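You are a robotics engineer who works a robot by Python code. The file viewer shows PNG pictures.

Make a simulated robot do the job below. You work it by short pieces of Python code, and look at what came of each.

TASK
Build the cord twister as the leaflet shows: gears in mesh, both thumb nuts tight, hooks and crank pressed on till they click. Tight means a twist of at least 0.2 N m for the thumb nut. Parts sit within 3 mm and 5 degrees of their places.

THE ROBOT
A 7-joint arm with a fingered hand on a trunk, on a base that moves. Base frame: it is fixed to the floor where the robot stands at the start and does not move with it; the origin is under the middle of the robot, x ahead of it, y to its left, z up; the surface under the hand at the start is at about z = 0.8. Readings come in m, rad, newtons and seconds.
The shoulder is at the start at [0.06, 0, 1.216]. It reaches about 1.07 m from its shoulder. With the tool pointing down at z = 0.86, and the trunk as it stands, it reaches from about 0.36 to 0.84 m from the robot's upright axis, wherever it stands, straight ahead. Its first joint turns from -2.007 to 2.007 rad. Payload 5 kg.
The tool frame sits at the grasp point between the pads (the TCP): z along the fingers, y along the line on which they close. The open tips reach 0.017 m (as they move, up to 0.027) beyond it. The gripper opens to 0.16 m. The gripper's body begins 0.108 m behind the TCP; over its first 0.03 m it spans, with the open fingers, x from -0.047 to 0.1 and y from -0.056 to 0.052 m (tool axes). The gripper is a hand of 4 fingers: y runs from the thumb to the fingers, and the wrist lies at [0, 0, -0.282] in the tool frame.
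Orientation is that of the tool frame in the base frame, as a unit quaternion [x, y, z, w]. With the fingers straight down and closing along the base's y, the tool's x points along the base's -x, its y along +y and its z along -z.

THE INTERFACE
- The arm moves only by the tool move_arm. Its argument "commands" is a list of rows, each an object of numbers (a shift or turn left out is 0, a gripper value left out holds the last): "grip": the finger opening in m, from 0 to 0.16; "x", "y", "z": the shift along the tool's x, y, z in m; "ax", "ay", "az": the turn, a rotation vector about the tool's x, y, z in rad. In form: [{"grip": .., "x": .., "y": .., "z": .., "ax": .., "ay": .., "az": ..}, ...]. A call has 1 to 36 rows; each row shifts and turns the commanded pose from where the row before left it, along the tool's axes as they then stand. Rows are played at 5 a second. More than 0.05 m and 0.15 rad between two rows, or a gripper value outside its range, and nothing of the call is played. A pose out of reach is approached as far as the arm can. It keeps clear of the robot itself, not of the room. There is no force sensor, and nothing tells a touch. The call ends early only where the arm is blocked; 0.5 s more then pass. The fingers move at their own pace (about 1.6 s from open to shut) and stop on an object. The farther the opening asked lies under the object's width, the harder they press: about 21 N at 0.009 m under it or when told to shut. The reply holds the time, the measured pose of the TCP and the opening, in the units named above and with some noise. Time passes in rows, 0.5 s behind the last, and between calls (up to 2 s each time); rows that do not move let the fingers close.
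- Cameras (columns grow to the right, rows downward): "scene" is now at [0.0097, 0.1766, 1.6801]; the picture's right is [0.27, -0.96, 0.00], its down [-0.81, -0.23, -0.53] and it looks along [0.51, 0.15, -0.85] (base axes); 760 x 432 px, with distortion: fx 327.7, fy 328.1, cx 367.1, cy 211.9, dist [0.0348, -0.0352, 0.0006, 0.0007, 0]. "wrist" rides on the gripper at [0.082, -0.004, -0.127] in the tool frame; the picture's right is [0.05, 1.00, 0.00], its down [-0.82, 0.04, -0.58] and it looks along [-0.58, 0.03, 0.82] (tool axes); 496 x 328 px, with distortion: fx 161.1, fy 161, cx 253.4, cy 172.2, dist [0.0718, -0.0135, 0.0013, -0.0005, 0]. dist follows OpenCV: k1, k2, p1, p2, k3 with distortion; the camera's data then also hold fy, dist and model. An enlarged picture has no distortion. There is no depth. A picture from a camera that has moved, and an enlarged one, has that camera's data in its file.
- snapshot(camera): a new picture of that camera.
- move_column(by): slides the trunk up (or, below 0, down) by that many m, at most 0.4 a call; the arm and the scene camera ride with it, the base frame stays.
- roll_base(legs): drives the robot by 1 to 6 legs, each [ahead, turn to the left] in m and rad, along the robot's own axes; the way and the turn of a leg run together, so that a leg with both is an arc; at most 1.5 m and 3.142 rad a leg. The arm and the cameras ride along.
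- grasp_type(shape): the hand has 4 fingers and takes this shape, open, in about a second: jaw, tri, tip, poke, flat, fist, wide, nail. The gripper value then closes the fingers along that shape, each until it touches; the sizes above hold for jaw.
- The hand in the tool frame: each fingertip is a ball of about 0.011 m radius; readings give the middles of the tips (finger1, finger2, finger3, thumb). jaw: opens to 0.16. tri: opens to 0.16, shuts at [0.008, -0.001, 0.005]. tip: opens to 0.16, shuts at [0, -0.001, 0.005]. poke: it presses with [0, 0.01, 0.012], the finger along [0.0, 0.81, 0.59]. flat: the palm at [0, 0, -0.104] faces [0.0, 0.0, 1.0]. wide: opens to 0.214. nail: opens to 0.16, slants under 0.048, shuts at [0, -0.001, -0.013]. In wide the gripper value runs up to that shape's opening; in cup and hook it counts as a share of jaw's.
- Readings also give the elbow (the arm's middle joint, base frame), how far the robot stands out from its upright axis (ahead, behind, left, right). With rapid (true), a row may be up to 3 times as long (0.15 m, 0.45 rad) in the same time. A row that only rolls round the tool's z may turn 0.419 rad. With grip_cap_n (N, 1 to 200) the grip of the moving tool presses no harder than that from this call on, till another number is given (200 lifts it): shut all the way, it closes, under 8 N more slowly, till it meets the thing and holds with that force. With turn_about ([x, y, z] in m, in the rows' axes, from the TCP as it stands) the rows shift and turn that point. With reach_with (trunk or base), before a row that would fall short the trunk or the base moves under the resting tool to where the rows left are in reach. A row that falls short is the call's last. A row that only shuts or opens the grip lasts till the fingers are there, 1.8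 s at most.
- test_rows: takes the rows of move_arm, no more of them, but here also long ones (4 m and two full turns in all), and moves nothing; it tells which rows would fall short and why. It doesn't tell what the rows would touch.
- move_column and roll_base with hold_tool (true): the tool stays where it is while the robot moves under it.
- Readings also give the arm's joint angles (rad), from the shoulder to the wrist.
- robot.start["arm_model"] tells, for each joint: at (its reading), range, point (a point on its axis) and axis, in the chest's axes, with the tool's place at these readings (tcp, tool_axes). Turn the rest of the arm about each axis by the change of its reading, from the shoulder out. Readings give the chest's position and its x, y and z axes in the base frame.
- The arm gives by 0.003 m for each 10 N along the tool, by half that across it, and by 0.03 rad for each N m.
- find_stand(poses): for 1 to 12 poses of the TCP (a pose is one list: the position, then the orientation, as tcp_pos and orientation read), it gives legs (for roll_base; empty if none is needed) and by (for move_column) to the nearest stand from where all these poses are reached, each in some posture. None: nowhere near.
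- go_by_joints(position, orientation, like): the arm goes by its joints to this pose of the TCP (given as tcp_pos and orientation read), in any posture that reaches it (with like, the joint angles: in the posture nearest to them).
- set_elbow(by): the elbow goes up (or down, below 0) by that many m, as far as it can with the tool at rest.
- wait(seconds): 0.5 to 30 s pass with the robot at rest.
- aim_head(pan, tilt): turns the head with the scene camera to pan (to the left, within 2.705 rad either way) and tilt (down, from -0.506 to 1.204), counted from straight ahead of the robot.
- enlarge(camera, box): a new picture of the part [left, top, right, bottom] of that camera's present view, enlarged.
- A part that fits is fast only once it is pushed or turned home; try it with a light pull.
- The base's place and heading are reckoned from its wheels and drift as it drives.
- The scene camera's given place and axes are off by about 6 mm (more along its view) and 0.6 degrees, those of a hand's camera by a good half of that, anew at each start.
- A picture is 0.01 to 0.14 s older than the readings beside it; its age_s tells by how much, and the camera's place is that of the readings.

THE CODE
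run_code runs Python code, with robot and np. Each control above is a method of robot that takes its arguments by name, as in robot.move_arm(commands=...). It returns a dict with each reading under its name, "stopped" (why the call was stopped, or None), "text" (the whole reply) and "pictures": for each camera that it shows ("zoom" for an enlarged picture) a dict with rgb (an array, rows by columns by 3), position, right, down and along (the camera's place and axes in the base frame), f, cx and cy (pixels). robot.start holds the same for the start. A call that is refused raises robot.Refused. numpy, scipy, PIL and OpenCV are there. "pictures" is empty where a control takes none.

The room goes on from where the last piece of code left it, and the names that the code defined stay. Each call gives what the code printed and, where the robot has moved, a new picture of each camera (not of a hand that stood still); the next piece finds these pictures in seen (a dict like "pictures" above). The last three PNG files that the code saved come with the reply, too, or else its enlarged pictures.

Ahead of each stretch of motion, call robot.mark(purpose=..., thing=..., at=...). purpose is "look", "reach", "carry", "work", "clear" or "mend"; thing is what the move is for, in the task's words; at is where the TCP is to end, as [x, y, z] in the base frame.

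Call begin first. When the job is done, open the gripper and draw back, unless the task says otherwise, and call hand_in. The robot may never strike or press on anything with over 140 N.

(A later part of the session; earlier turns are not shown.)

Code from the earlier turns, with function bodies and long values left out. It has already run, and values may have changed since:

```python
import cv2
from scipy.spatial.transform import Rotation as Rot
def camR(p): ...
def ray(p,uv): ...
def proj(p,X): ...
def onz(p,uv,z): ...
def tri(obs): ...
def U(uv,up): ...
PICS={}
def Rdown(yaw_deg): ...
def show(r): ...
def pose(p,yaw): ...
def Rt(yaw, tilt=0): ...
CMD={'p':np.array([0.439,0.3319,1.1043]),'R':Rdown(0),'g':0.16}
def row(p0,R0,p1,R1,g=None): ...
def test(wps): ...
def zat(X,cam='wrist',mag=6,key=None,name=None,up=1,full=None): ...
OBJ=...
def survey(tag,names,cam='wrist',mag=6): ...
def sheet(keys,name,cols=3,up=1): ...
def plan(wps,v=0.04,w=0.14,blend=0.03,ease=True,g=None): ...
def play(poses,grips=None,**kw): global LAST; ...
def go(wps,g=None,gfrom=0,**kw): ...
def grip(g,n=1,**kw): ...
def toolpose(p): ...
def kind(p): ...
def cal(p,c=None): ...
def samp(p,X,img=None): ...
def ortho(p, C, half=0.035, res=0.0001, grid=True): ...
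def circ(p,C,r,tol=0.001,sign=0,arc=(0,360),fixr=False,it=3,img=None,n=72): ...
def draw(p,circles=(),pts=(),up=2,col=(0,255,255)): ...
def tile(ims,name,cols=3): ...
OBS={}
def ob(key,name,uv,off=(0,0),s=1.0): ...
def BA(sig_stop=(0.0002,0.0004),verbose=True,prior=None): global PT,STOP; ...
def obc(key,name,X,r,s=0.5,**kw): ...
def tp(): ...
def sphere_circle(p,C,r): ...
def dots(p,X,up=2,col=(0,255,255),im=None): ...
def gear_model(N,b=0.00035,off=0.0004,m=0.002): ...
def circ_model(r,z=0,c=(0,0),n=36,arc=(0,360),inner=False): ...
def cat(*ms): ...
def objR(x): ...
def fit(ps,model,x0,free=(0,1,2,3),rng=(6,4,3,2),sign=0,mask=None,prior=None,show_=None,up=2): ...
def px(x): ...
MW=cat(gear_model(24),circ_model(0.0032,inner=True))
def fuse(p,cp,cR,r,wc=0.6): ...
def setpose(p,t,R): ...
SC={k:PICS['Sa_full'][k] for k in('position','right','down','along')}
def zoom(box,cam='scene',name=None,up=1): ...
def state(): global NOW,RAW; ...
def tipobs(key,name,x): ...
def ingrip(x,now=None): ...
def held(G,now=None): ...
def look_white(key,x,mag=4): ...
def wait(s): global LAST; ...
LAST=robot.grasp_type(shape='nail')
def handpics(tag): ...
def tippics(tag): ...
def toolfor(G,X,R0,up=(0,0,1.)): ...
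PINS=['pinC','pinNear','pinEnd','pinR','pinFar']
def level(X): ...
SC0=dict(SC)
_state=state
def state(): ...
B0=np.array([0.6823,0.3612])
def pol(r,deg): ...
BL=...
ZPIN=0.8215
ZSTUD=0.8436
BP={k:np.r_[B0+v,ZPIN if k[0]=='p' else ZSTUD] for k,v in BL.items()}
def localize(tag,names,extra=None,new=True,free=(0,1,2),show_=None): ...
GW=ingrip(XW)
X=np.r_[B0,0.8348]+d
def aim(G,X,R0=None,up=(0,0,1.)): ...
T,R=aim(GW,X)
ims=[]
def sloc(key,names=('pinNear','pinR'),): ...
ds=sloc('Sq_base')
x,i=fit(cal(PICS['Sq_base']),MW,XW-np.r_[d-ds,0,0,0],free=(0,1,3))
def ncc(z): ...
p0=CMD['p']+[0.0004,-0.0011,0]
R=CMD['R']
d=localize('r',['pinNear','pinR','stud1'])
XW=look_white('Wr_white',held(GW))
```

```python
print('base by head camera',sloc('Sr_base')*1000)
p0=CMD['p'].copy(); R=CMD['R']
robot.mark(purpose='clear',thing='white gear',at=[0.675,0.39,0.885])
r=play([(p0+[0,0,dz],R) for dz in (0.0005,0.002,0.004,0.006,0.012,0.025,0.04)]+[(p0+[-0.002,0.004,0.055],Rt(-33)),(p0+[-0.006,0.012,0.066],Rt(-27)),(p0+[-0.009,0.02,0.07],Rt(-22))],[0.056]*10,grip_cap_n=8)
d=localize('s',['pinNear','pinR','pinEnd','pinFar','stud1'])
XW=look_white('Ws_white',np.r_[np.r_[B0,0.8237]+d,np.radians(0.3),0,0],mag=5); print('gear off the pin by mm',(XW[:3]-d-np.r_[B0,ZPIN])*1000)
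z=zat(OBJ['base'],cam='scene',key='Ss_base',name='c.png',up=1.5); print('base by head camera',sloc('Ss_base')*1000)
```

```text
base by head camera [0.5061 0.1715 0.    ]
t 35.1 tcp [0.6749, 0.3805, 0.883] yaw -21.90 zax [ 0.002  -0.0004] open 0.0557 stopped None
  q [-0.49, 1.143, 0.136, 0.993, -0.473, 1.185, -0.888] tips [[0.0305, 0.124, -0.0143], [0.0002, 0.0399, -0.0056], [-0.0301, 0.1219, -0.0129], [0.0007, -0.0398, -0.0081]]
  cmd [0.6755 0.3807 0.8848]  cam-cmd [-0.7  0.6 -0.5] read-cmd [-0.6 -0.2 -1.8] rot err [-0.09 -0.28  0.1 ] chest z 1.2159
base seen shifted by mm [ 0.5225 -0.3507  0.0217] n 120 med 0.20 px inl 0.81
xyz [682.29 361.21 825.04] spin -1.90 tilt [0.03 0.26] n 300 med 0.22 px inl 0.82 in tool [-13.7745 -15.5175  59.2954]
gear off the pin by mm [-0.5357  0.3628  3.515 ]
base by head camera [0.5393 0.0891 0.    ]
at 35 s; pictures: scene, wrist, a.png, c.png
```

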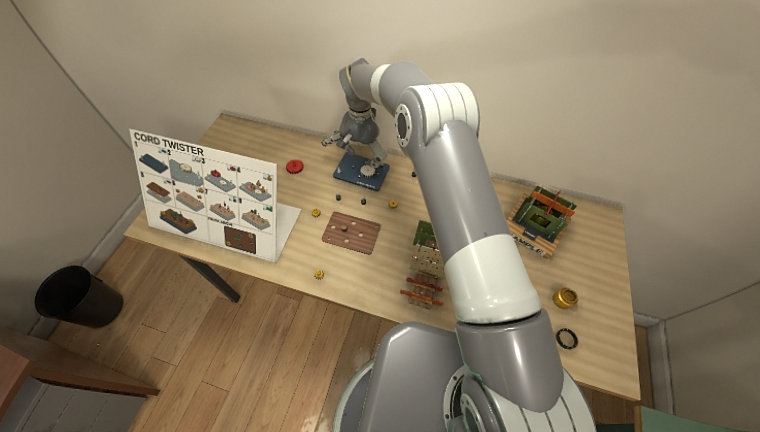

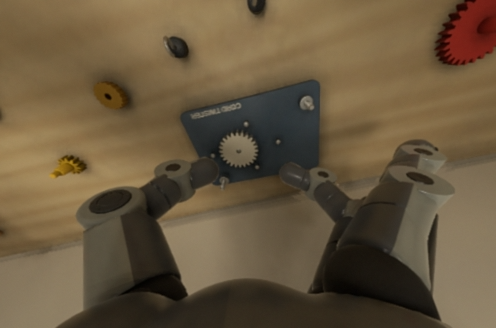

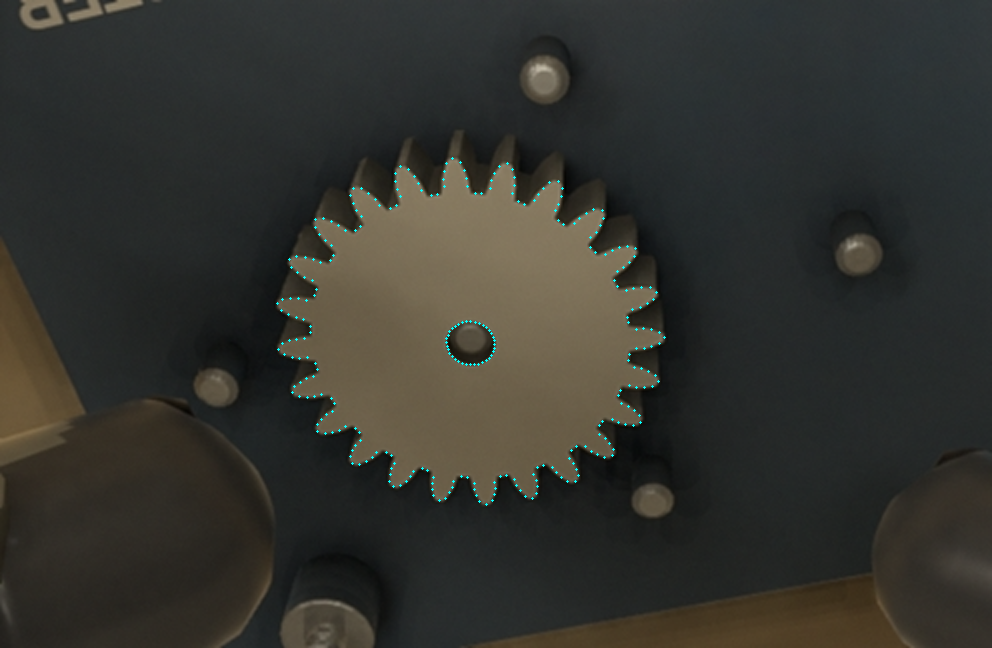

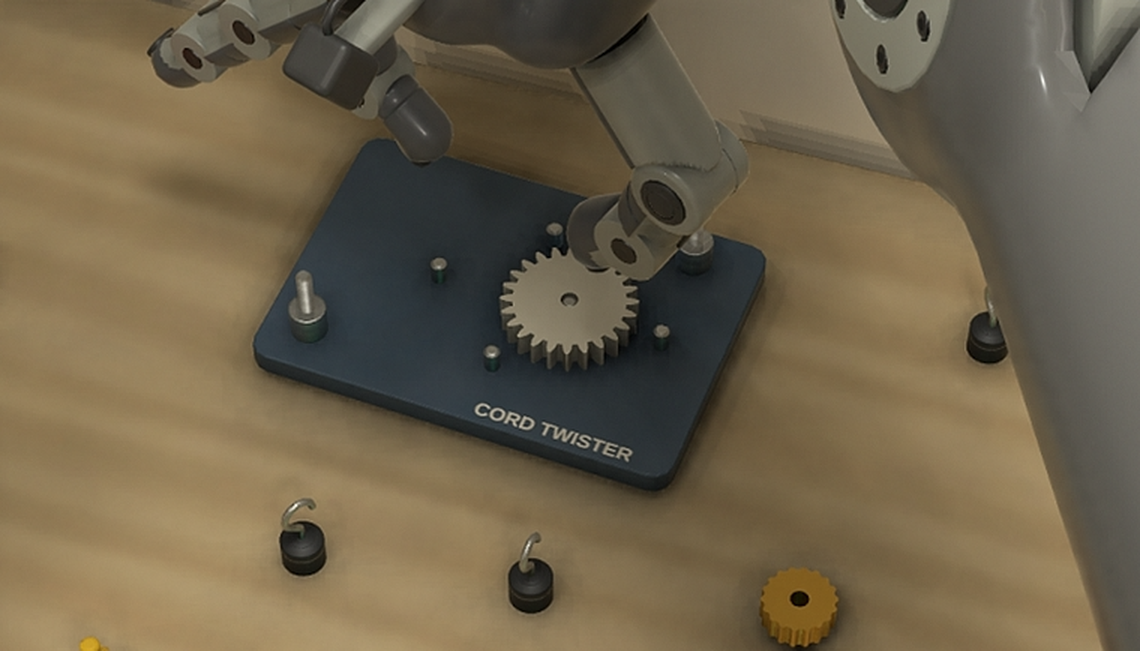

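```python
survey('Ws',['red','hook1','hook2','nut1','p2','stud2'])
for tag,ns in dict(q=['pinNear','pinR','stud1'],r=['pinNear','pinR','stud1'],s=['pinNear','pinR','pinEnd','pinFar','stud1']).items():
    for n in ns:
        k='W%s_%s'%(tag,n); obc(k,n,BP[n],0.003 if n[0]=='p' else 0.002,sign=-1,tol=0.0013 if n[0]=='p' else 0.0007,fixr=True,s=0.5)
obc('Ws_nut1','nut1',PT['nut1'],0.0033,sign=1,tol=0.0015)
for k in [('Wa_base','pinNear'),('Wa_base','pinR'),('Wa_base','stud1'),('Wa_base','stud2'),('Wb_stud1','stud1'),('Wb_base','stud2'),('Sb_base','stud1')]: OBS[k]=(OBS[k][0],3)
for k,n in [('Wq_white','col2'),('Ws_stud2','col2')]: obc(k,n,PT[n],0.007,sign=-1,tol=0.0012,s=1.5)
for k in ['Ws_white','Ss_base']:
    p=cal(PICS[k]); x,i=fit(p,MW,np.r_[B0,0.824,np.radians(-1.9)],free=(0,1,3)); x,i=fit(p,MW,x,free=(0,1,2,3,4,5) if k[0]=='W' else (0,1,3)); print(k,px(x),i)
    tipobs(k,'wS',x[:3])
    if k[0]=='W': XS=x
for n in ['pinNear','pinR','pinEnd','pinFar']: obc('Ss_base',n,BP[n],0.003,sign=-1,tol=0.001,fixr=True,s=0.7)
def level2(X): return np.r_[level(X),(X['wS'][:2]-X['pinC'][:2])/0.00015]
BA(sig_stop=(0.0006,0.001),prior=level2)
for a in PINS[1:]+['col1','col2','stud1','wS']:
    d=(PT[a]-PT['pinC'])*1000; print(a,d,np.hypot(*d[:2]),np.degrees(np.arctan2(d[1],d[0])))
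```

```text
Wq_pinNear pinNear [0.6531 0.3825 0.8215] r 3.00 e 0.199 moved px [0.6 2. ]
Wq_pinR pinR [0.6875 0.4125 0.8215] r 3.00 e 0.022 moved px [-6.   1.4]
Wq_stud1 stud1 [0.6516 0.4523 0.8436] r 2.00 e 0.016 moved px [-7.6  3.7]
Wr_pinNear pinNear [0.6527 0.3819 0.8215] r 3.00 e 0.040 moved px [-4.7  1.9]
Wr_pinR pinR [0.6875 0.4126 0.8215] r 3.00 e 0.040 moved px [-5.5  1.4]
Wr_stud1 stud1 [0.6518 0.4524 0.8436] r 2.00 e 0.016 moved px [-7.2  5.3]
Ws_pinNear pinNear [0.6534 0.3822 0.8215] r 3.00 e 0.039 moved px [-0.7  3. ]
Ws_pinR pinR [0.6883 0.413  0.8215] r 3.00 e 0.030 moved px [-1.   2.6]
Ws_pinEnd pinEnd [0.679  0.3246 0.8215] r 3.00 e 0.019 moved px [-0.5  2.3]
Ws_pinFar pinFar [0.716  0.3756 0.8215] r 3.00 e 0.039 moved px [-0.8  2. ]
Ws_stud1 stud1 [0.6526 0.4528 0.8436] r 2.00 e 0.019 moved px [-0.5  5.7]
Ws_nut1 nut1 [0.5808 0.2497 0.8157] r 3.33 e 0.003 moved px [0.2 2.4]
Wq_white col2 [0.7208 0.3219 0.8249] r 7.04 e 0.032 moved px [-3.6  1.8]
Ws_stud2 col2 [0.7213 0.3224 0.8249] r 7.00 e 0.038 moved px [-1.8  2.5]
Ws_white xyz [682.29 361.21 825.04] spin -1.90 tilt [0.03 0.26] n 300 med 0.22 px inl 0.82
Ss_base xyz [682.63 361.14 824.  ] spin -1.77 tilt [0. 0.] n 281 med 0.21 px inl 0.94
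Ss_base pinNear [0.6532 0.3827 0.8215] r 3.00 e 0.114 moved px [-0.  -0.5]
Ss_base pinR [0.6883 0.4134 0.8215] r 3.00 e 0.091 moved px [ 0.  -0.7]
Ss_base pinEnd [0.679  0.3249 0.8215] r 3.00 e 0.109 moved px [ 0.3 -0.7]
Ss_base pinFar [0.7159 0.376  0.8215] r 3.00 e 0.050 moved px [ 0.1 -0.5]
cost 39.4547742531178 n 107
w [ 3.3885 -1.3673 -3.9403  5.6642  0.2905 -3.1202] +- [1.0861 0.9997 0.93   1.9849 1.54   1.4542]
s [ 1.444   2.4049 -0.9426 -5.425   1.4188  7.8706] +- [2.0747 2.3584 1.5389 2.114  1.8894 1.3562]
Wa [-0.0665 -0.136   0.2306  0.1444 -0.5418  0.3172]
Wb [-0.0959 -0.1641 -0.0154  0.2075  0.3544  0.0204]
Wc [-0.1316  0.2072  0.3999 -0.2426 -0.1157  0.1957]
Wd [-0.0339 -0.242  -0.3225  0.0574  0.0047 -0.1801]
Wp [ 0.1292  0.4452  0.2978 -0.3774 -0.1814 -0.3938]
Wq [ 0.262   0.2661 -0.4238  0.9276 -0.1792  0.7937]
Wr [ 0.3553  0.0187 -0.2304 -0.1133  0.1258 -0.0682]
Ws [-0.1674 -0.5257 -0.0741 -0.3318  0.5495 -0.8106]
cknob [ 0.5581 -0.0286  0.8327] +- [1.  1.2 1. ] []
col1 [0.6515 0.452  0.825 ] +- [1.1 1.2 0.9] []
col2 [0.7203 0.3223 0.825 ] +- [1.1 1.2 0.9] []
h_end [0.454  0.4076 0.8066] +- [1.2 1.2 1.2] []
h_far [0.4833 0.3518 0.8066] +- [1.2 1.1 1.2] []
h_near [0.4204 0.3544 0.8066] +- [1.1 1.1 1.2] []
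h_red [0.4504 0.319  0.8066] +- [1.1 1.1 1.2] []
h_s1 [0.412  0.4069 0.8066] +- [1.2 1.2 1.2] []
h_s2 [0.4889 0.2819 0.8066] +- [1.2 1.1 1.2] []
hub [ 0.5329 -0.037   0.8126] +- [1.1 1.2 1.2] [('Wb', (0.3, -1.1))]
knob [0.454  0.3723 0.8228] +- [1.4 1.2 2.5] []
nut1 [0.5803 0.2494 0.8156] +- [1.  1.1 0.7] []
nut2 [0.5472 0.0979 0.8156] +- [1.  1.1 0.7] []
p1 [0.486  0.4749 0.8336] +- [1.2 1.2 0.8] []
p2 [0.6359 0.1241 0.8336] +- [1.1 1.1 0.7] []
p3 [0.2974 0.3964 0.8337] +- [1.2 1.2 0.8] []
pinC [0.6822 0.3606 0.8212] +- [1.1 1.2 0.8] []
pinEnd [0.6784 0.3243 0.8212] +- [1.  1.1 0.8] []
pinFar [0.7153 0.3754 0.8212] +- [1.1 1.2 0.8] []
pinNear [0.6528 0.3819 0.8212] +- [1.1 1.2 0.8] [('Wp', (1.3, 0.2)), ('Wq', (-8.1, -0.7))]
pinR [0.6876 0.4126 0.8212] +- [1.1 1.2 0.8] [('Wp', (-1.1, 0.5)), ('Wq', (2.1, -1.0))]
red [0.6428 0.6097 0.8328] +- [1.5 1.6 1.4] []
stud1 [0.6515 0.4523 0.844 ] +- [1.1 1.2 0.9] [('Wq', (0.4, 1.3)), ('Ws', (-0.1, -1.4))]
stud2 [0.7203 0.3223 0.844 ] +- [1.1 1.2 0.9] []
wS [0.6822 0.3606 0.8236] +- [1.1 1.2 0.8] []
white [ 0.6751 -0.0038  0.8113] +- [1.  1.1 0.5] []
wt0 [ 0.6981 -0.0024  0.8113] +- [1.1 1.1 0.6] []
wt1 [0.6737 0.0192 0.8112] +- [1.  1.1 0.6] []
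wt2 [ 0.6521 -0.0052  0.8113] +- [1.  1.1 0.6] []
wt3 [ 0.6765 -0.0268  0.8113] +- [1.  1.1 0.6] []
pinNear [-29.4002  21.3909  -0.0192] 36.35856656988307 143.96127221238436
pinEnd [ -3.7797 -36.2572   0.0136] 36.45371297215716 -95.95136239755531
pinR [ 5.4793 52.0795 -0.0144] 52.36696354456453 83.99402600495765
pinFar [33.1662 14.8146 -0.0109] 36.324485452365366 24.06919753585768
col1 [-30.6863  91.4789   3.821 ] 96.48847780169321 108.54384257902578
col2 [ 38.1752 -38.2429   3.8379] 54.03574004905891 -45.05073528267436
stud1 [-30.6419  91.7362  22.8338] 96.71847424223438 108.47044925409482
wS [0.0166 0.0352 2.438 ] 0.03896504222343352 64.70548900457648
at 35 s; pictures: 272_zoom.png, 273_zoom.png, 274_zoom.png
```

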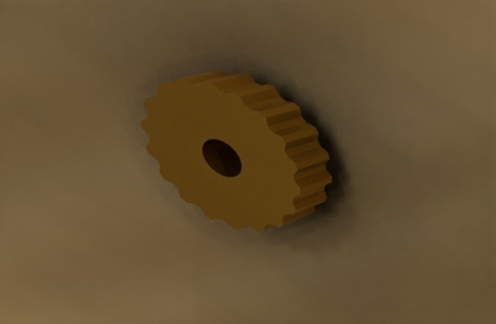

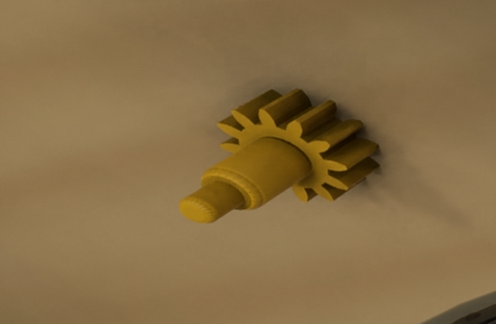

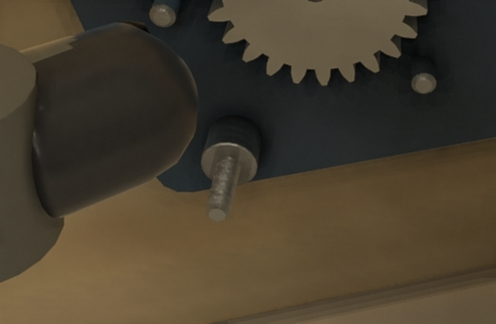

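```python
OBS.pop(('Wq_pinNear','pinNear'))
BA(sig_stop=(0.0006,0.001),prior=level2,verbose=False)
B0=PT['pinC'][:2].copy(); ZPIN=PT['pinC'][2]; ZSTUD=PT['stud1'][2]; print(B0,ZPIN,ZSTUD,PT['wS'])
BL['stud1']=(PT['stud1']+PT['col1'])[:2]/2-B0; BL['stud2']=PT['col2'][:2]-B0
BP={k:np.r_[B0+v,ZPIN if k[0]=='p' else ZSTUD] for k,v in BL.items()}
ZT=0.8013; ZB=0.8135
def side(p,C,z0,z1,half=0.016,res=0.00008):
    d=np.array(C[:2])-np.array(p['position'][:2]); d/=np.linalg.norm(d); e=np.array([d[1],-d[0],0])
    a=np.arange(-half,half,res); zz=np.arange(z1,z0,-res)
    X=np.r_[C[:2],0]+a[None,:,None]*e+zz[:,None,None]*np.array([0,0,1.])
    im=np.ascontiguousarray(np.clip(samp(p,X),0,255).astype(np.uint8))
    for h in range(int((z0-ZT)*1000)//5*5,int((z1-ZT)*1000)+1,5):
        v=int((z1-ZT-h/1000)/res); cv2.line(im,(0,v),(12,v),(0,255,255)); cv2.putText(im,str(h),(14,v+4),0,0.4,(0,255,255))
    for s in range(-15,16,5): u=int((s/1000+half)/res); cv2.line(im,(u,0),(u,10),(0,255,255))
    return im
MP=gear_model(12,b=0.00035)
ims=[]
def phase_scan(p,model,C,N,mask=None):
    best=None
    for a in np.arange(0,360/N,360/N/6):
        try: x,i=fit(p,model,np.r_[C,np.radians(a)],free=(0,1,3),rng=(7,4,2),mask=mask)
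        except Exception as e: continue
        n=int(i.split()[1]); sc=float(i.split()[-1])*n
        if best is None or sc>best[0]: best=(sc,x,i)
    return best[1],best[2]
for k in ['Wc_p2','Ws_p2','Wb_p2']:
    x,i=phase_scan(cal(PICS[k]),MP,np.r_[PT['p2'][:2],0.8113],12); print(k,px(x),i); ims.append(side(cal(PICS[k]),x,0.795,0.845))
ims.append(side(cal(PICS['Ws_nut1']),PT['nut1'],0.795,0.845))
tile(ims,'a.png',4)
sheet(['Ws_red','Ws_hook1','Ws_hook2','Wb_red'],'b.png',2,up=1.5)
```

```text
cost 20.187639599557095 n 106
w [ 3.5639 -1.6306 -3.9743  5.1455  0.4171 -3.2382] +- [1.0856 1.0066 0.9321 1.9757 1.5416 1.4528]
s [ 1.3011  2.7107 -0.8082 -5.1497  1.3473  7.717 ] +- [2.0709 2.3708 1.5396 2.1201 1.8868 1.3533]
[0.682  0.3608] 0.8212623178979024 0.8441405326243234 [0.682  0.3608 0.8237]
Wc_p2 xyz [635.83 124.06 811.3 ] spin -1.83 tilt [0. 0.] n 112 med 0.49 px inl 0.70
Ws_p2 xyz [636.32 123.5  811.3 ] spin -1.85 tilt [0. 0.] n 113 med 0.56 px inl 0.67
Wb_p2 xyz [636.34 124.08 811.3 ] spin -1.83 tilt [0. 0.] n 131 med 0.44 px inl 0.66
at 35 s; pictures: a.png, b.png
```

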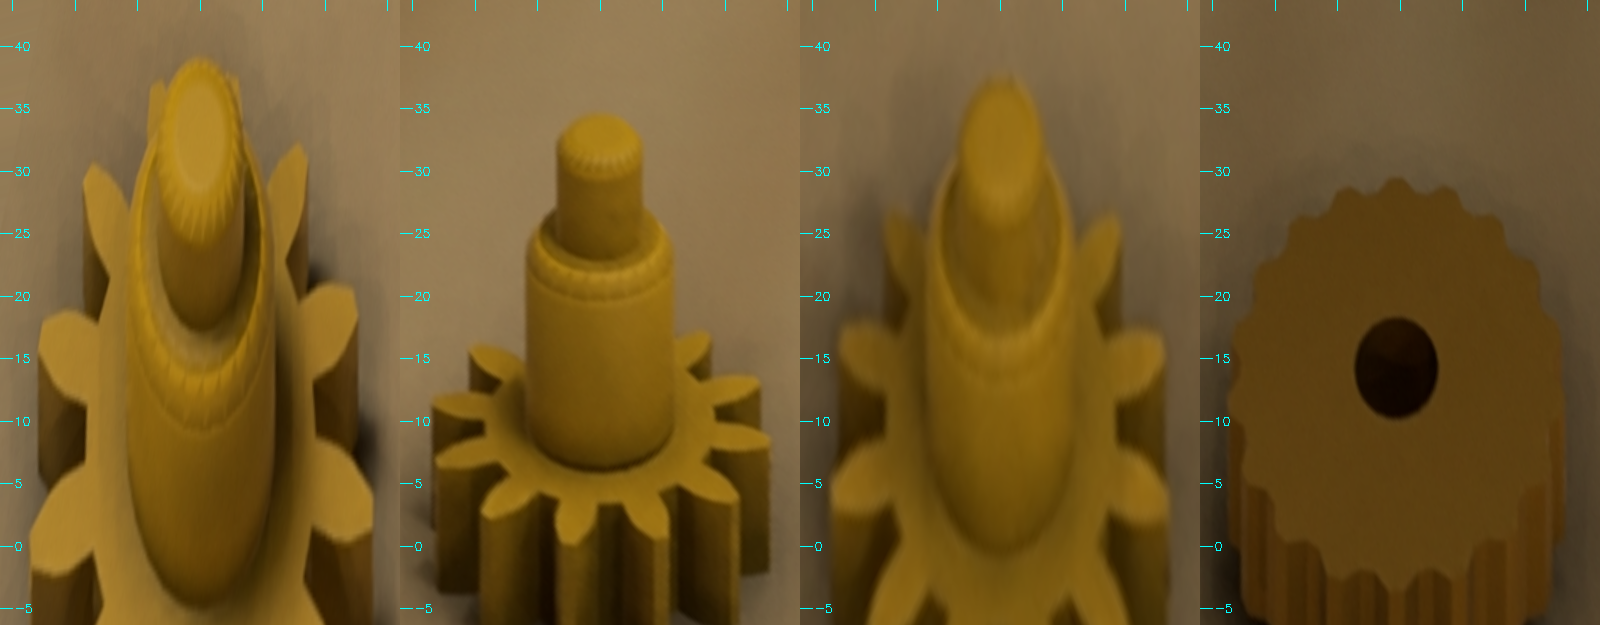

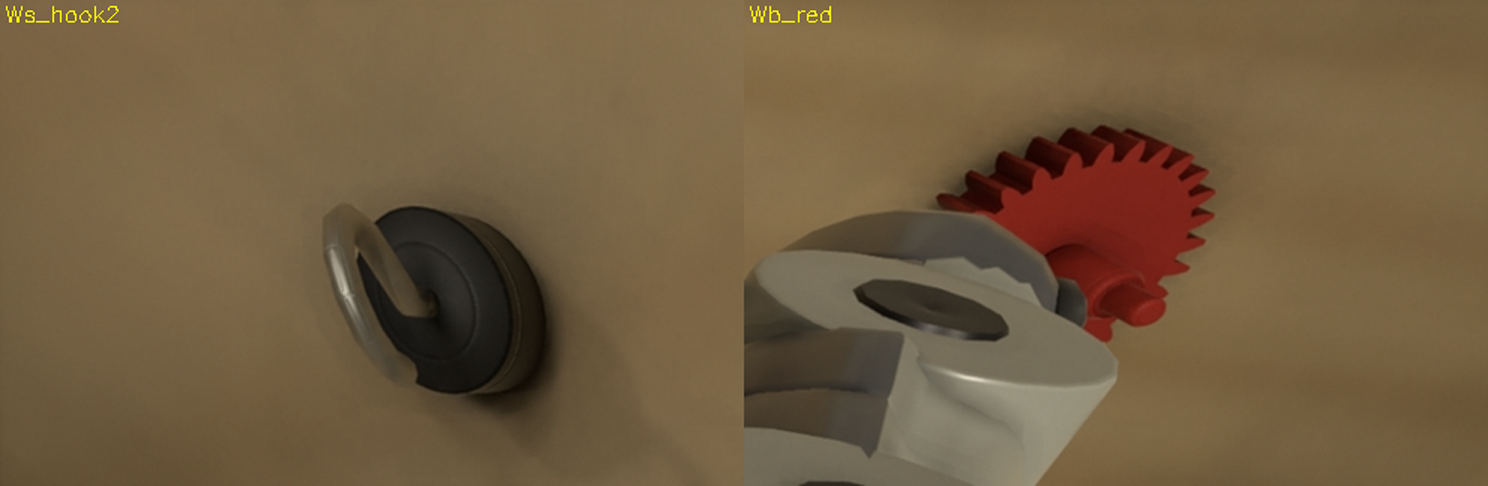

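```python
print('leaflet top right',tri([(cal(PICS['S0_full']),(277,163)),(cal(PICS['W0_full']),(417,164))]))
MR=gear_model(28)
def shaftmask(h=0.0225,r=0.0068):
    def m(p,P,W,uv):
        # drop model points hidden behind the shaft
        o=np.array(p['position']); c=(W-P@np.eye(3)*0).mean(0) if False else m.c
        ok=np.ones(len(P),bool)
        for z in np.linspace(0.001,h,12):
            s=((c[2]+z)-W[:,2])/(o[2]-W[:,2]); Q=W+(o-W)*s[:,None]
            ok&=(np.linalg.norm(Q[:,:2]-c[:2],axis=1)>(r if z<0.0155 else 0.0043))|(P[:,2]>0.001)
        return ok
    return m
SM=shaftmask(); SM.c=np.r_[PT['red'][:2],0.8113]
XR,i=phase_scan(cal(PICS['Sb_red']),MR,SM.c,28,SM); print('red',px(XR),i)
Rr=Rt(30,17); TG=np.r_[XR[:2],0]+Rr@np.array([0,0.0012,-0.005]); TG[2]=0.8237+0.005*np.cos(np.radians(17))
print(test([((0.66,0.5,0.9),Rt(10,10)),(TG+[0,0,0.045],Rr),(TG,Rr)]))
robot.mark(purpose='reach',thing='red gear',at=TG.tolist())
LAST=robot.grasp_type(shape='tip')
r=go([((0.655,0.52,0.895),Rt(12,11)),(TG+[0,0,0.04],Rr)],g=0.034,blend=0.05)
def look_gear(key,M,x,mag=4,free=(0,1,3),name='a.png',cam='wrist',rng=(12,8,4,3,2)):
    z=zat(x[:3]+[0,0,0.004],key=key,mag=mag,cam=cam); ims=[]; SM.c=x[:3]
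    x,i=fit(cal(z),M,x,free=(0,1,3),rng=rng,mask=SM); SM.c=x[:3]
    x,i=fit(cal(z),M,x,free=free,rng=(3,2,2),mask=SM,show_=ims); print(key,px(x),i,'in tool',(ingrip(x)[0]*1000).round(2))
    if name: tile(ims,name,1)
    return x
XR=look_gear('Wt_red',MR,XR)
```

```text
leaflet top right (array([0.4473, 0.5224, 1.0715]), [1.88, 1.88])
red xyz [643.43 610.27 811.3 ] spin 2.42 tilt [0. 0.] n 308 med 0.14 px inl 0.95
every row is in reach
fingertips at the last pose, as now bent (base frame): [[0.55, 0.701, 0.832], [0.62, 0.643, 0.833], [0.601, 0.728, 0.848], [0.659, 0.574, 0.835]]
t 38.3 tcp [0.6411, 0.6105, 0.8676] yaw 29.99 zax [0.2543 0.144 ] open 0.0433 stopped None
  q [-0.773, 1.377, 0.227, 0.602, -0.668, 1.063, -1.396] tips [[0.0305, 0.124, -0.0143], [0.0004, 0.0276, 0.0054], [-0.0303, 0.1252, -0.0149], [-0.0005, -0.0392, 0.0043]]
  cmd [0.6416 0.6106 0.8685]  cam-cmd [-1.   0.6 -0.9] read-cmd [-0.5 -0.1 -0.9] rot err [-0.1   0.08  0.01] chest z 1.2159
Wt_red xyz [644.73 610.18 811.3 ] spin 2.45 tilt [0. 0.] n 306 med 0.27 px inl 0.91 in tool [13.96 -2.13 55.15]
at 38 s; pictures: scene, wrist, a.png
```

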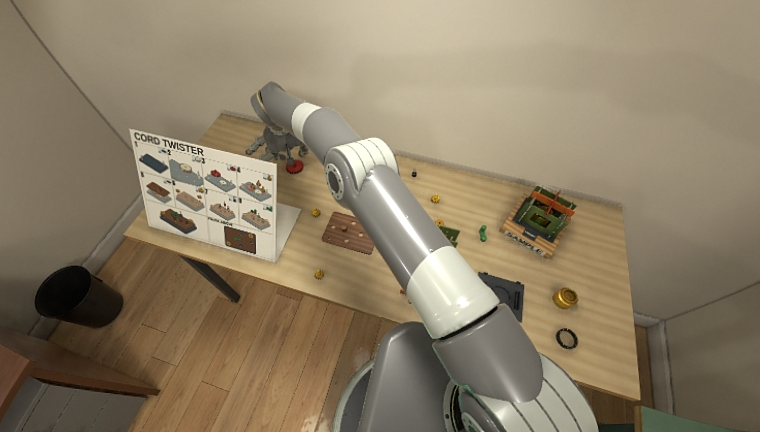

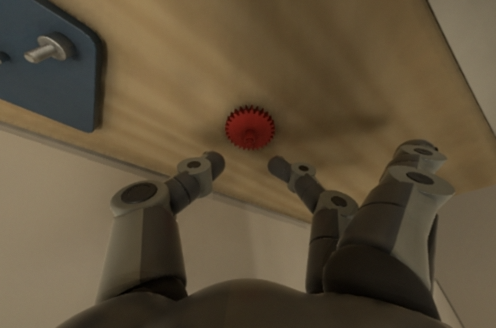

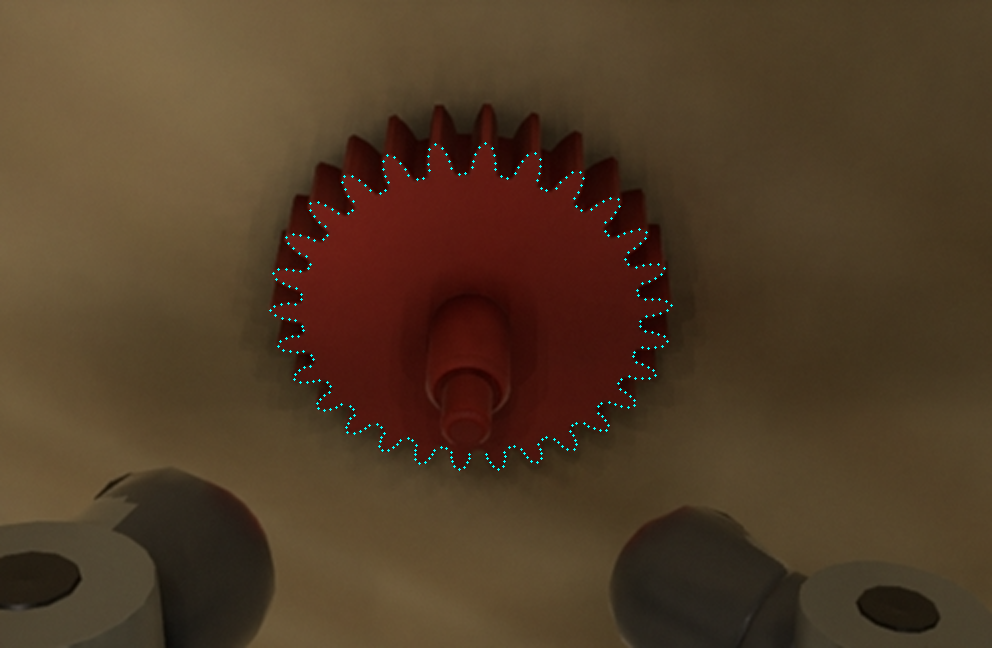

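```python
survey('Wt',['stud1','pinR']); zat(PT['red'],cam='scene',key='St_red')
obc('Wt_stud1','stud1',BP['stud1'],0.002,sign=-1,tol=0.0012,fixr=True,s=0.7)
for k in ['Wt_red','Sb_red','Wb_red']:
    p=cal(PICS[k]); SM.c=XR[:3]; x,i=fit(p,MR,XR,free=(0,1,3),mask=SM,rng=(8,5,3,2)); print(k,px(x),i); tipobs(k,'redG',x[:3])
def level3(X): return np.r_[level2(X),(X['redG'][2]-X['white'][2])/0.0002]
BA(sig_stop=(0.0006,0.001),prior=level3,verbose=False); print(STOP['Wt']*1000,PT['redG'],PT['pinC'],PT['wS'],PT['white'],PT['stud1'])
def rebase():
    global B0,ZPIN,ZSTUD,BP
    B0=PT['pinC'][:2].copy(); ZPIN=PT['pinC'][2]; ZSTUD=PT['stud1'][2]
    BP={k:np.r_[B0+v,ZPIN if k[0]=='p' else ZSTUD] for k,v in BL.items()}
rebase()
XR=look_gear('Wt_red',MR,np.r_[PT['redG'],XR[3],0,0])
x=look_gear('Wt_red',MR,XR,free=(0,1,2,3,4,5),name=None)
tippics('t')
```

```text
Wt_stud1 stud1 [0.6525 0.4523 0.8441] r 2.00 e 0.018 moved px [ 2.9 10. ]
Wt_red xyz [644.73 610.18 811.3 ] spin 2.45 tilt [0. 0.] n 306 med 0.27 px inl 0.91
Sb_red xyz [643.43 610.27 811.3 ] spin 2.42 tilt [0. 0.] n 306 med 0.15 px inl 0.95
Wb_red xyz [643.92 610.34 811.3 ] spin 2.36 tilt [0. 0.] n 197 med 0.31 px inl 0.79
cost 20.83006181427132 n 110
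w [ 4.2891 -1.4952 -3.9091  4.5327  0.0656 -2.8574] +- [0.672  0.7703 0.5719 1.7145 1.1409 1.2573]
s [ 0.5848  2.4911 -0.7692 -4.7666  1.6569  8.1681] +- [1.7076 2.2105 1.2988 1.9706 1.5345 1.1796]
[ 0.1631 -0.1306 -0.1344  0.091   0.0603  0.0237] [0.6443 0.6109 0.8113] [0.6826 0.3613 0.8214] [0.6826 0.3613 0.8238] [ 0.6755 -0.0031  0.8113] [0.652  0.453  0.8441]
Wt_red xyz [644.61 610.9  811.31] spin 2.42 tilt [0. 0.] n 306 med 0.28 px inl 0.90 in tool [13.71 -1.45 55.21]
Wt_red xyz [644.21 610.67 811.93] spin 2.43 tilt [-0.07  0.14] n 306 med 0.22 px inl 0.93 in tool [13.97 -1.44 54.48]
at 38 s; pictures: a.png, b.png
```

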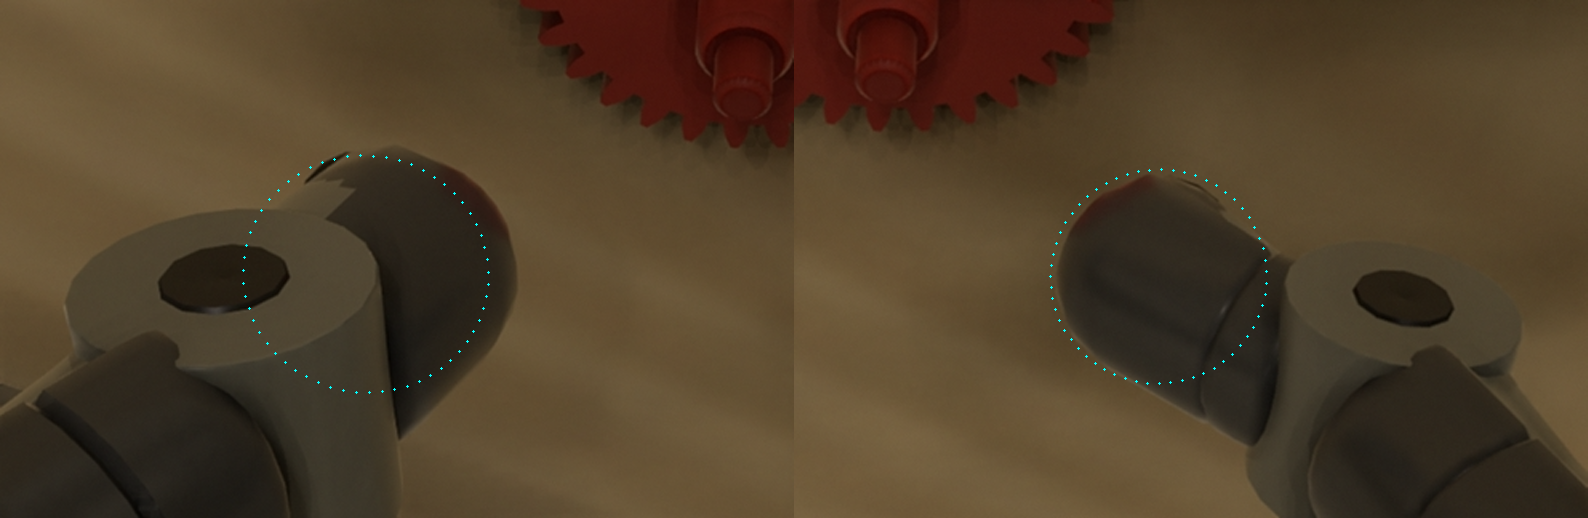

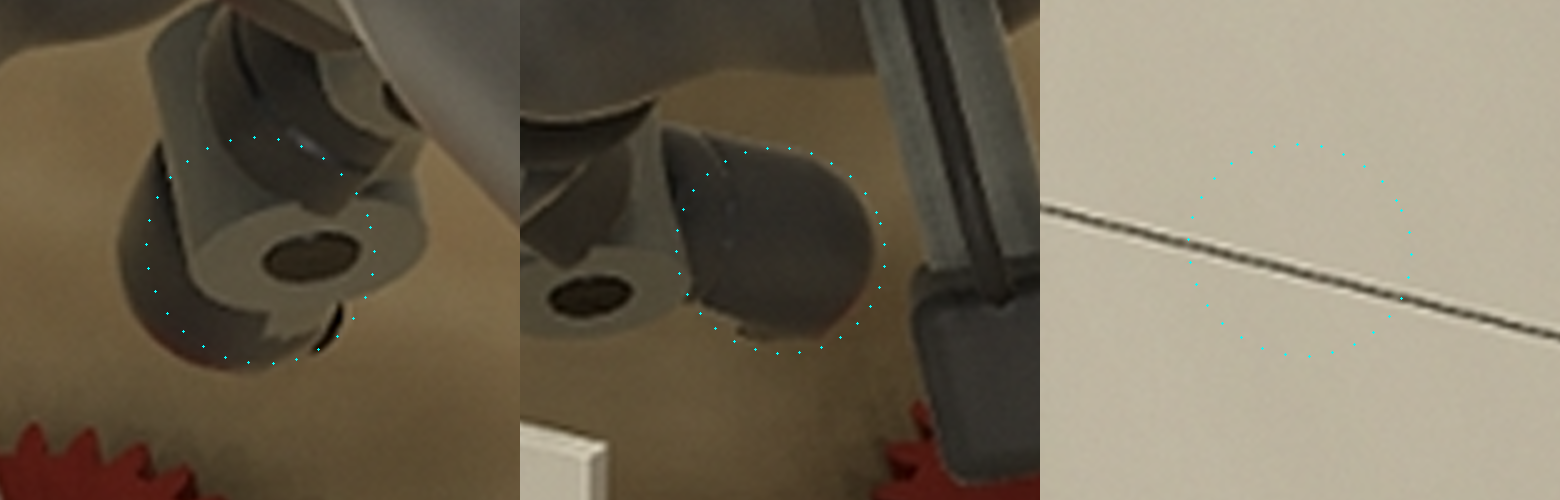

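```python
PIN=np.array([0,-0.001,0.005])
Rr=CMD['R']; TG=np.r_[XR[:2],0.8240]-Rr@PIN
robot.mark(purpose='reach',thing='red gear',at=TG.tolist())
r=go([(TG+[0,0,0.008],Rr,0.016),(TG,Rr,0.004)],g=0.026,blend=0.002)
XR=look_gear('Wu_red',MR,XR,mag=3.5)
print('shaft at ball height in tool',NOW[1].T@(np.r_[XR[:2],0.824]-NOW[0])*1000)
```

```text
t 39.9 tcp [0.6428, 0.6118, 0.8287] yaw 29.77 zax [0.2535 0.1471] open 0.0264 stopped None
  q [-0.782, 1.473, 0.227, 0.51, -0.665, 1.054, -1.403] tips [[0.0305, 0.1177, -0.0078], [-0.0007, 0.0219, 0.006], [-0.03, 0.1179, -0.0096], [-0.0001, -0.0257, 0.0041]]
  cmd [0.6428 0.611  0.8288]  cam-cmd [ 0.2 -0.1  0.1] read-cmd [-0.   0.8 -0.1] rot err [ 0.03  0.06 -0.16] chest z 1.216
Wu_red xyz [643.91 611.09 811.31] spin 2.90 tilt [0. 0.] n 213 med 0.32 px inl 0.92 in tool [ 4.29 -0.59 16.97]
shaft at ball height in tool [ 0.5762 -0.5811  4.8344]
at 40 s; pictures: scene, wrist, a.png
```

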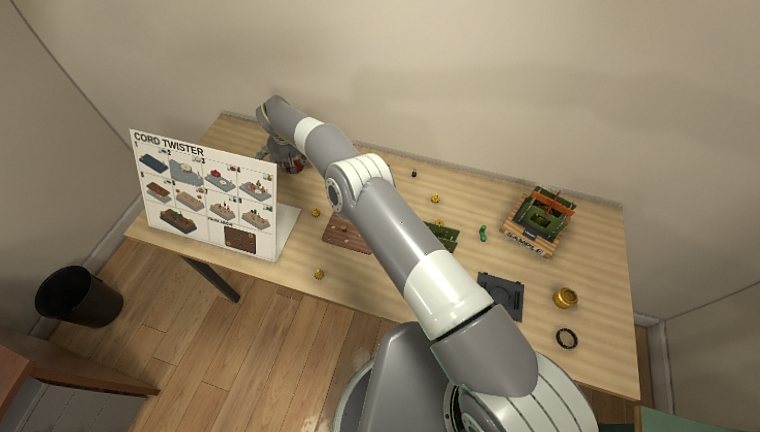

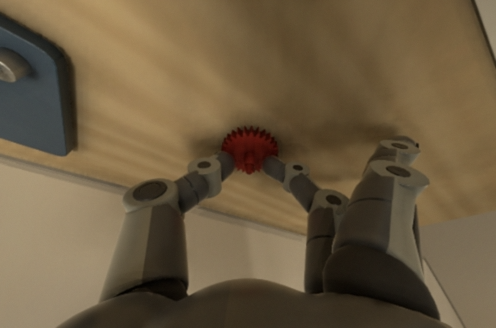

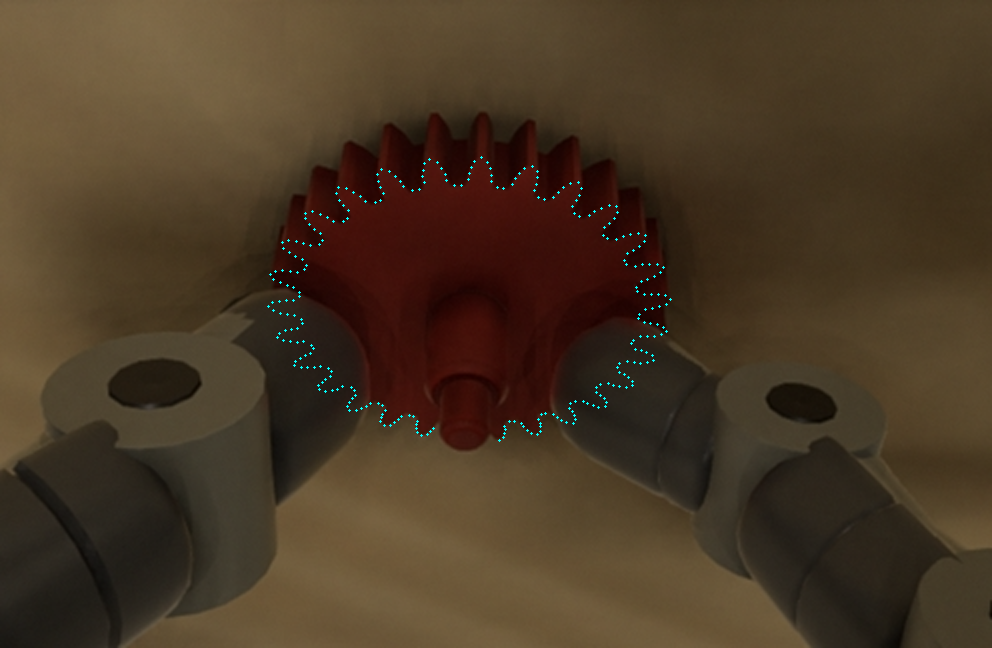

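```python
r=grip(0.0,grip_cap_n=8)
XR=look_gear('Wv_red',MR,XR,mag=3.5,name='b.png'); GR=ingrip(XR)
robot.mark(purpose='carry',thing='red gear',at=[0.687,0.413,0.841])
r=go([(CMD['p']+[0,0,0.015],CMD['R'],0.006)])
XR=look_gear('Ww_red',MR,held(GR),mag=3.5,free=(0,1,2,3,4,5))
```

```text
t 40.6 tcp [0.6422, 0.6117, 0.8292] yaw 29.79 zax [0.253 0.149] open 0.0178 stopped None
  q [-0.782, 1.471, 0.227, 0.51, -0.665, 1.052, -1.403] tips [[0.0292, 0.1201, -0.0117], [-0.0006, 0.0165, 0.0066], [-0.0293, 0.1186, -0.0108], [-0.0006, -0.0242, 0.0042]]
  cmd [0.6428 0.611  0.8288]  cam-cmd [-1.2  0.8 -0.3] read-cmd [-0.6  0.7  0.4] rot err [ 0.11 -0.01 -0.09] chest z 1.2159
Wv_red xyz [643.96 609.58 811.31] spin 3.64 tilt [0. 0.] n 211 med 0.43 px inl 0.81 in tool [ 4.74 -2.27 16.85]
t 41.9 tcp [0.6427, 0.6109, 0.8414] yaw 29.87 zax [0.252 0.145] open 0.0114 stopped None
  q [-0.778, 1.438, 0.225, 0.543, -0.665, 1.056, -1.4] tips [[0.03, 0.1191, -0.0094], [-0.0007, 0.003, 0.0017], [-0.0304, 0.116, -0.0081], [0.0002, -0.0189, 0.0028]]
  cmd [0.6428 0.611  0.8438]  cam-cmd [-0.8  0.9 -1.1] read-cmd [-0.1 -0.1 -2.4] rot err [ 0.03  0.08 -0.16] chest z 1.2159
Ww_red xyz [644.   608.6  824.72] spin 1.69 tilt [-1.1   0.41] n 88 med 0.54 px inl 0.60 in tool [ 5.48 -2.93 17.54]
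at 42 s; pictures: scene, wrist, b.png, a.png
```

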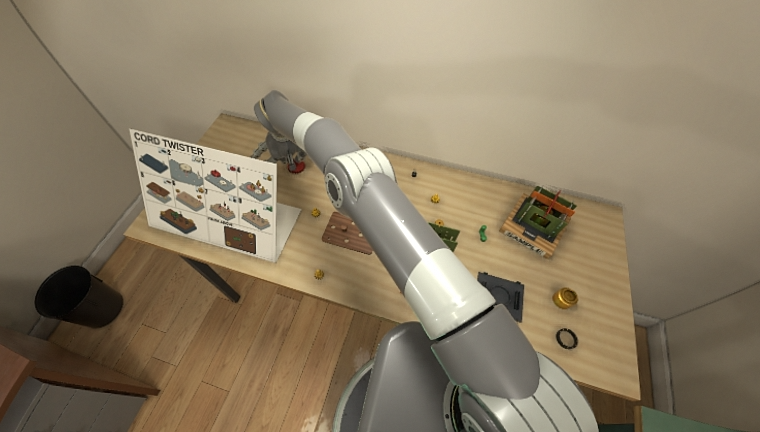

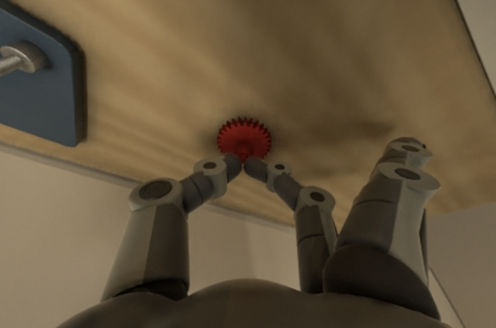

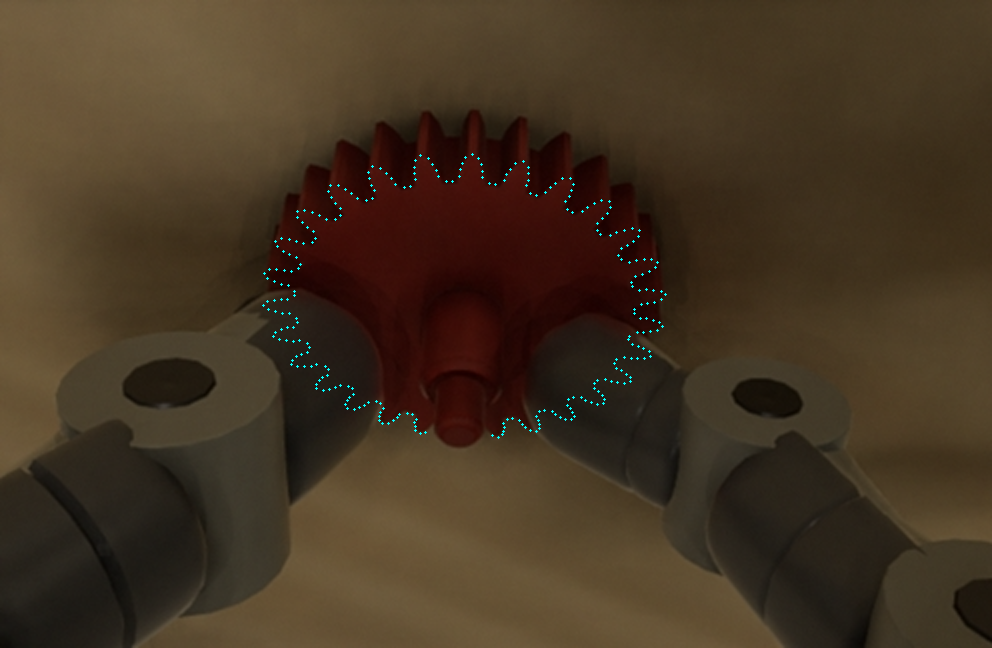

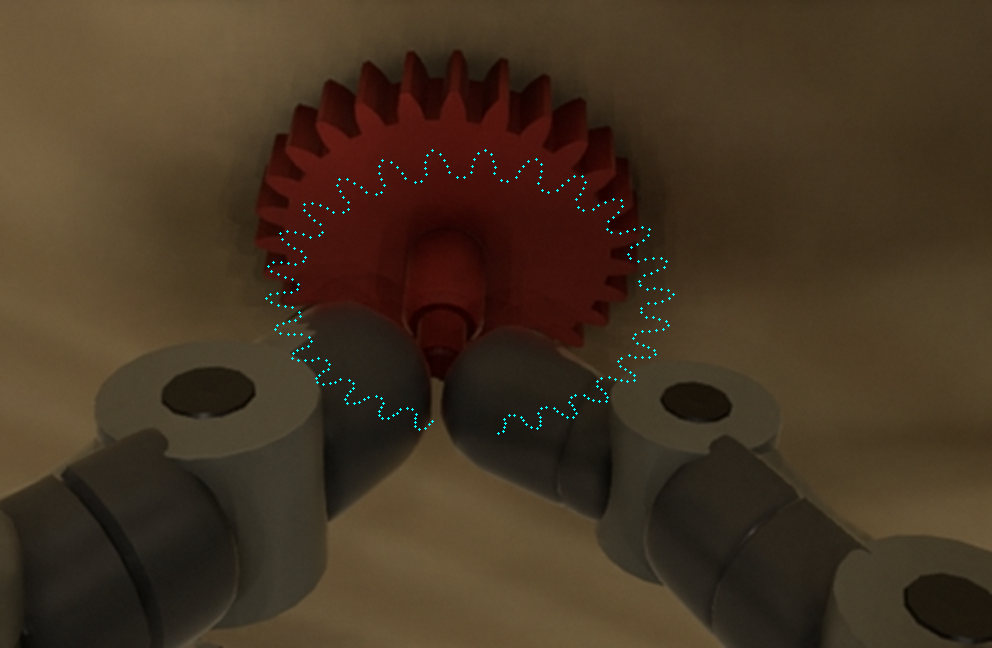

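```python
robot.mark(purpose='mend',thing='red gear',at=[0.645,0.606,0.830])
r=grip(0.024)
z=zat(np.r_[0.646,0.606,0.8113],key='Wx_red',mag=3.5); p=cal(z)
best=[]
for dx in (-0.003,0,0.003):
  for dy in (-0.003,0,0.003):
    SM.c=np.r_[0.6465+dx,0.6055+dy,0.8113]; x,i=phase_scan(p,MR,SM.c,28,SM); best.append((int(i.split()[1])*float(i.split()[-1]),x))
XR=max(best,key=lambda b:b[0])[1]
XR=look_gear('Wx_red',MR,XR,mag=3.5)
x=look_gear('Wx_red',MR,XR,mag=3.5,free=(0,1,2,3,4,5),name=None)
```

```text
t 42.7 tcp [0.6425, 0.611, 0.8412] yaw 29.87 zax [0.252 0.145] open 0.024 stopped None
  q [-0.778, 1.44, 0.225, 0.543, -0.665, 1.056, -1.4] tips [[0.0295, 0.1235, -0.0138], [0.0002, 0.0222, 0.0067], [-0.0297, 0.1217, -0.012], [0.0003, -0.0252, 0.0036]]
  cmd [0.6428 0.611  0.8438]  cam-cmd [-1.   1.1 -1.3] read-cmd [-0.3 -0.  -2.6] rot err [ 0.02  0.09 -0.15] chest z 1.2159
Wx_red xyz [647.31 606.29 811.3 ] spin 2.73 tilt [0. 0.] n 255 med 0.41 px inl 0.84 in tool [ 7.68 -6.65 30.8 ]
Wx_red xyz [646.5  605.87 812.36] spin 2.73 tilt [-0.1   0.16] n 258 med 0.24 px inl 0.93 in tool [ 8.25 -6.61 29.52]
at 43 s; pictures: scene, wrist, a.png
```

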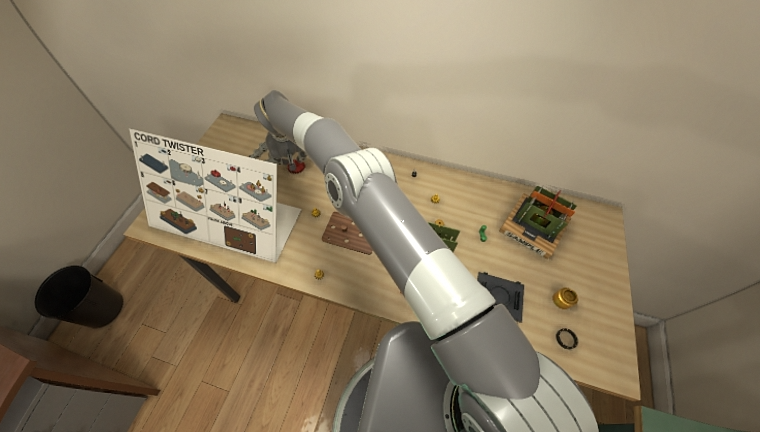

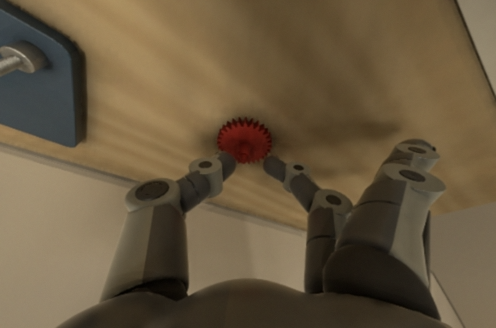

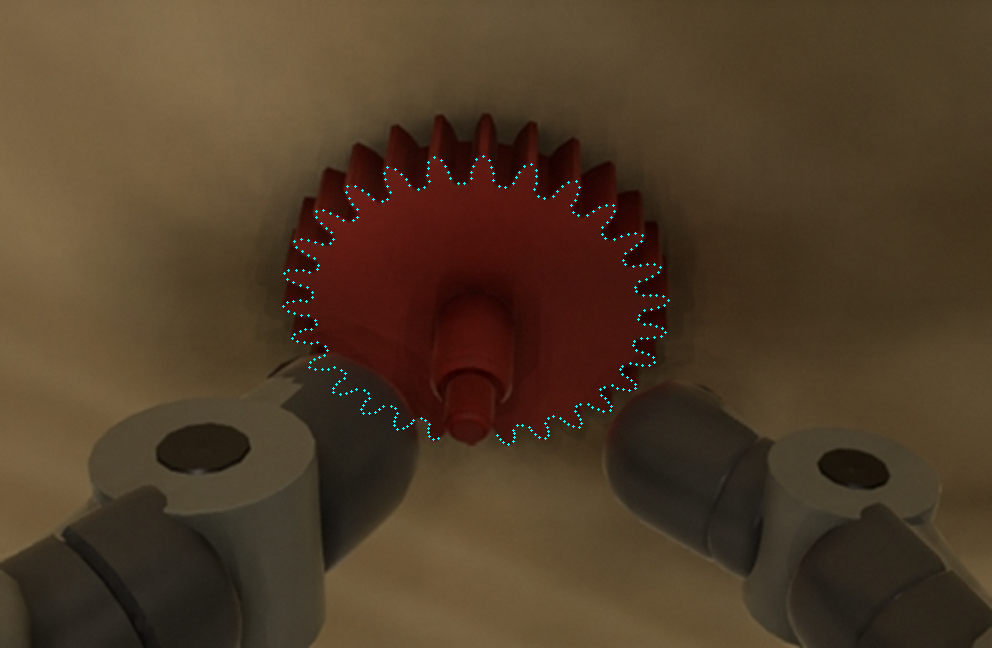

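```python
def Rp(yaw,lean=0,roll=-3): return Rt(yaw,lean)@Rot.from_euler('x',roll,degrees=True).as_matrix()
XR[:2]=[0.6466,0.6061]
Rr=Rp(30,17); TG=np.r_[XR[:2],0.8251]-Rr@PIN
robot.mark(purpose='mend',thing='red gear',at=TG.tolist())
r=go([(TG+[0,0,0.011],Rr,0.005),(TG,Rr,0.004)],blend=0.002,w=0.04)
XR=look_gear('Wy_red',MR,XR,mag=3.5,name='b.png')
def shaft_in_tool(x,h=0.0138): print('shaft at ball height in tool',(NOW[1].T@(x[:3]+objR(x)@[0,0,h]-NOW[0])*1000).round(2))
shaft_in_tool(XR)
```

```text
t 44.3 tcp [0.6438, 0.6044, 0.8308] yaw 30.82 zax [0.2301 0.1935] open 0.0237 stopped None
  q [-0.731, 1.415, 0.265, 0.634, -0.632, 0.953, -1.401] tips [[0.0303, 0.1222, -0.0136], [0.0002, 0.0222, 0.0067], [-0.0297, 0.1217, -0.012], [0.0, -0.0246, 0.0039]]
  cmd [0.645  0.606  0.8299]  cam-cmd [-1.2  0.1  0.4] read-cmd [-1.2 -1.6  0.9] rot err [ 0.08 -0.31  0.03] chest z 1.216
Wy_red xyz [646.14 606.03 811.3 ] spin 2.83 tilt [0. 0.] n 203 med 0.45 px inl 0.79 in tool [ 4.02 -1.5  18.46]
shaft at ball height in tool [-0.04 -0.81  5.29]
at 44 s; pictures: scene, wrist, b.png
```

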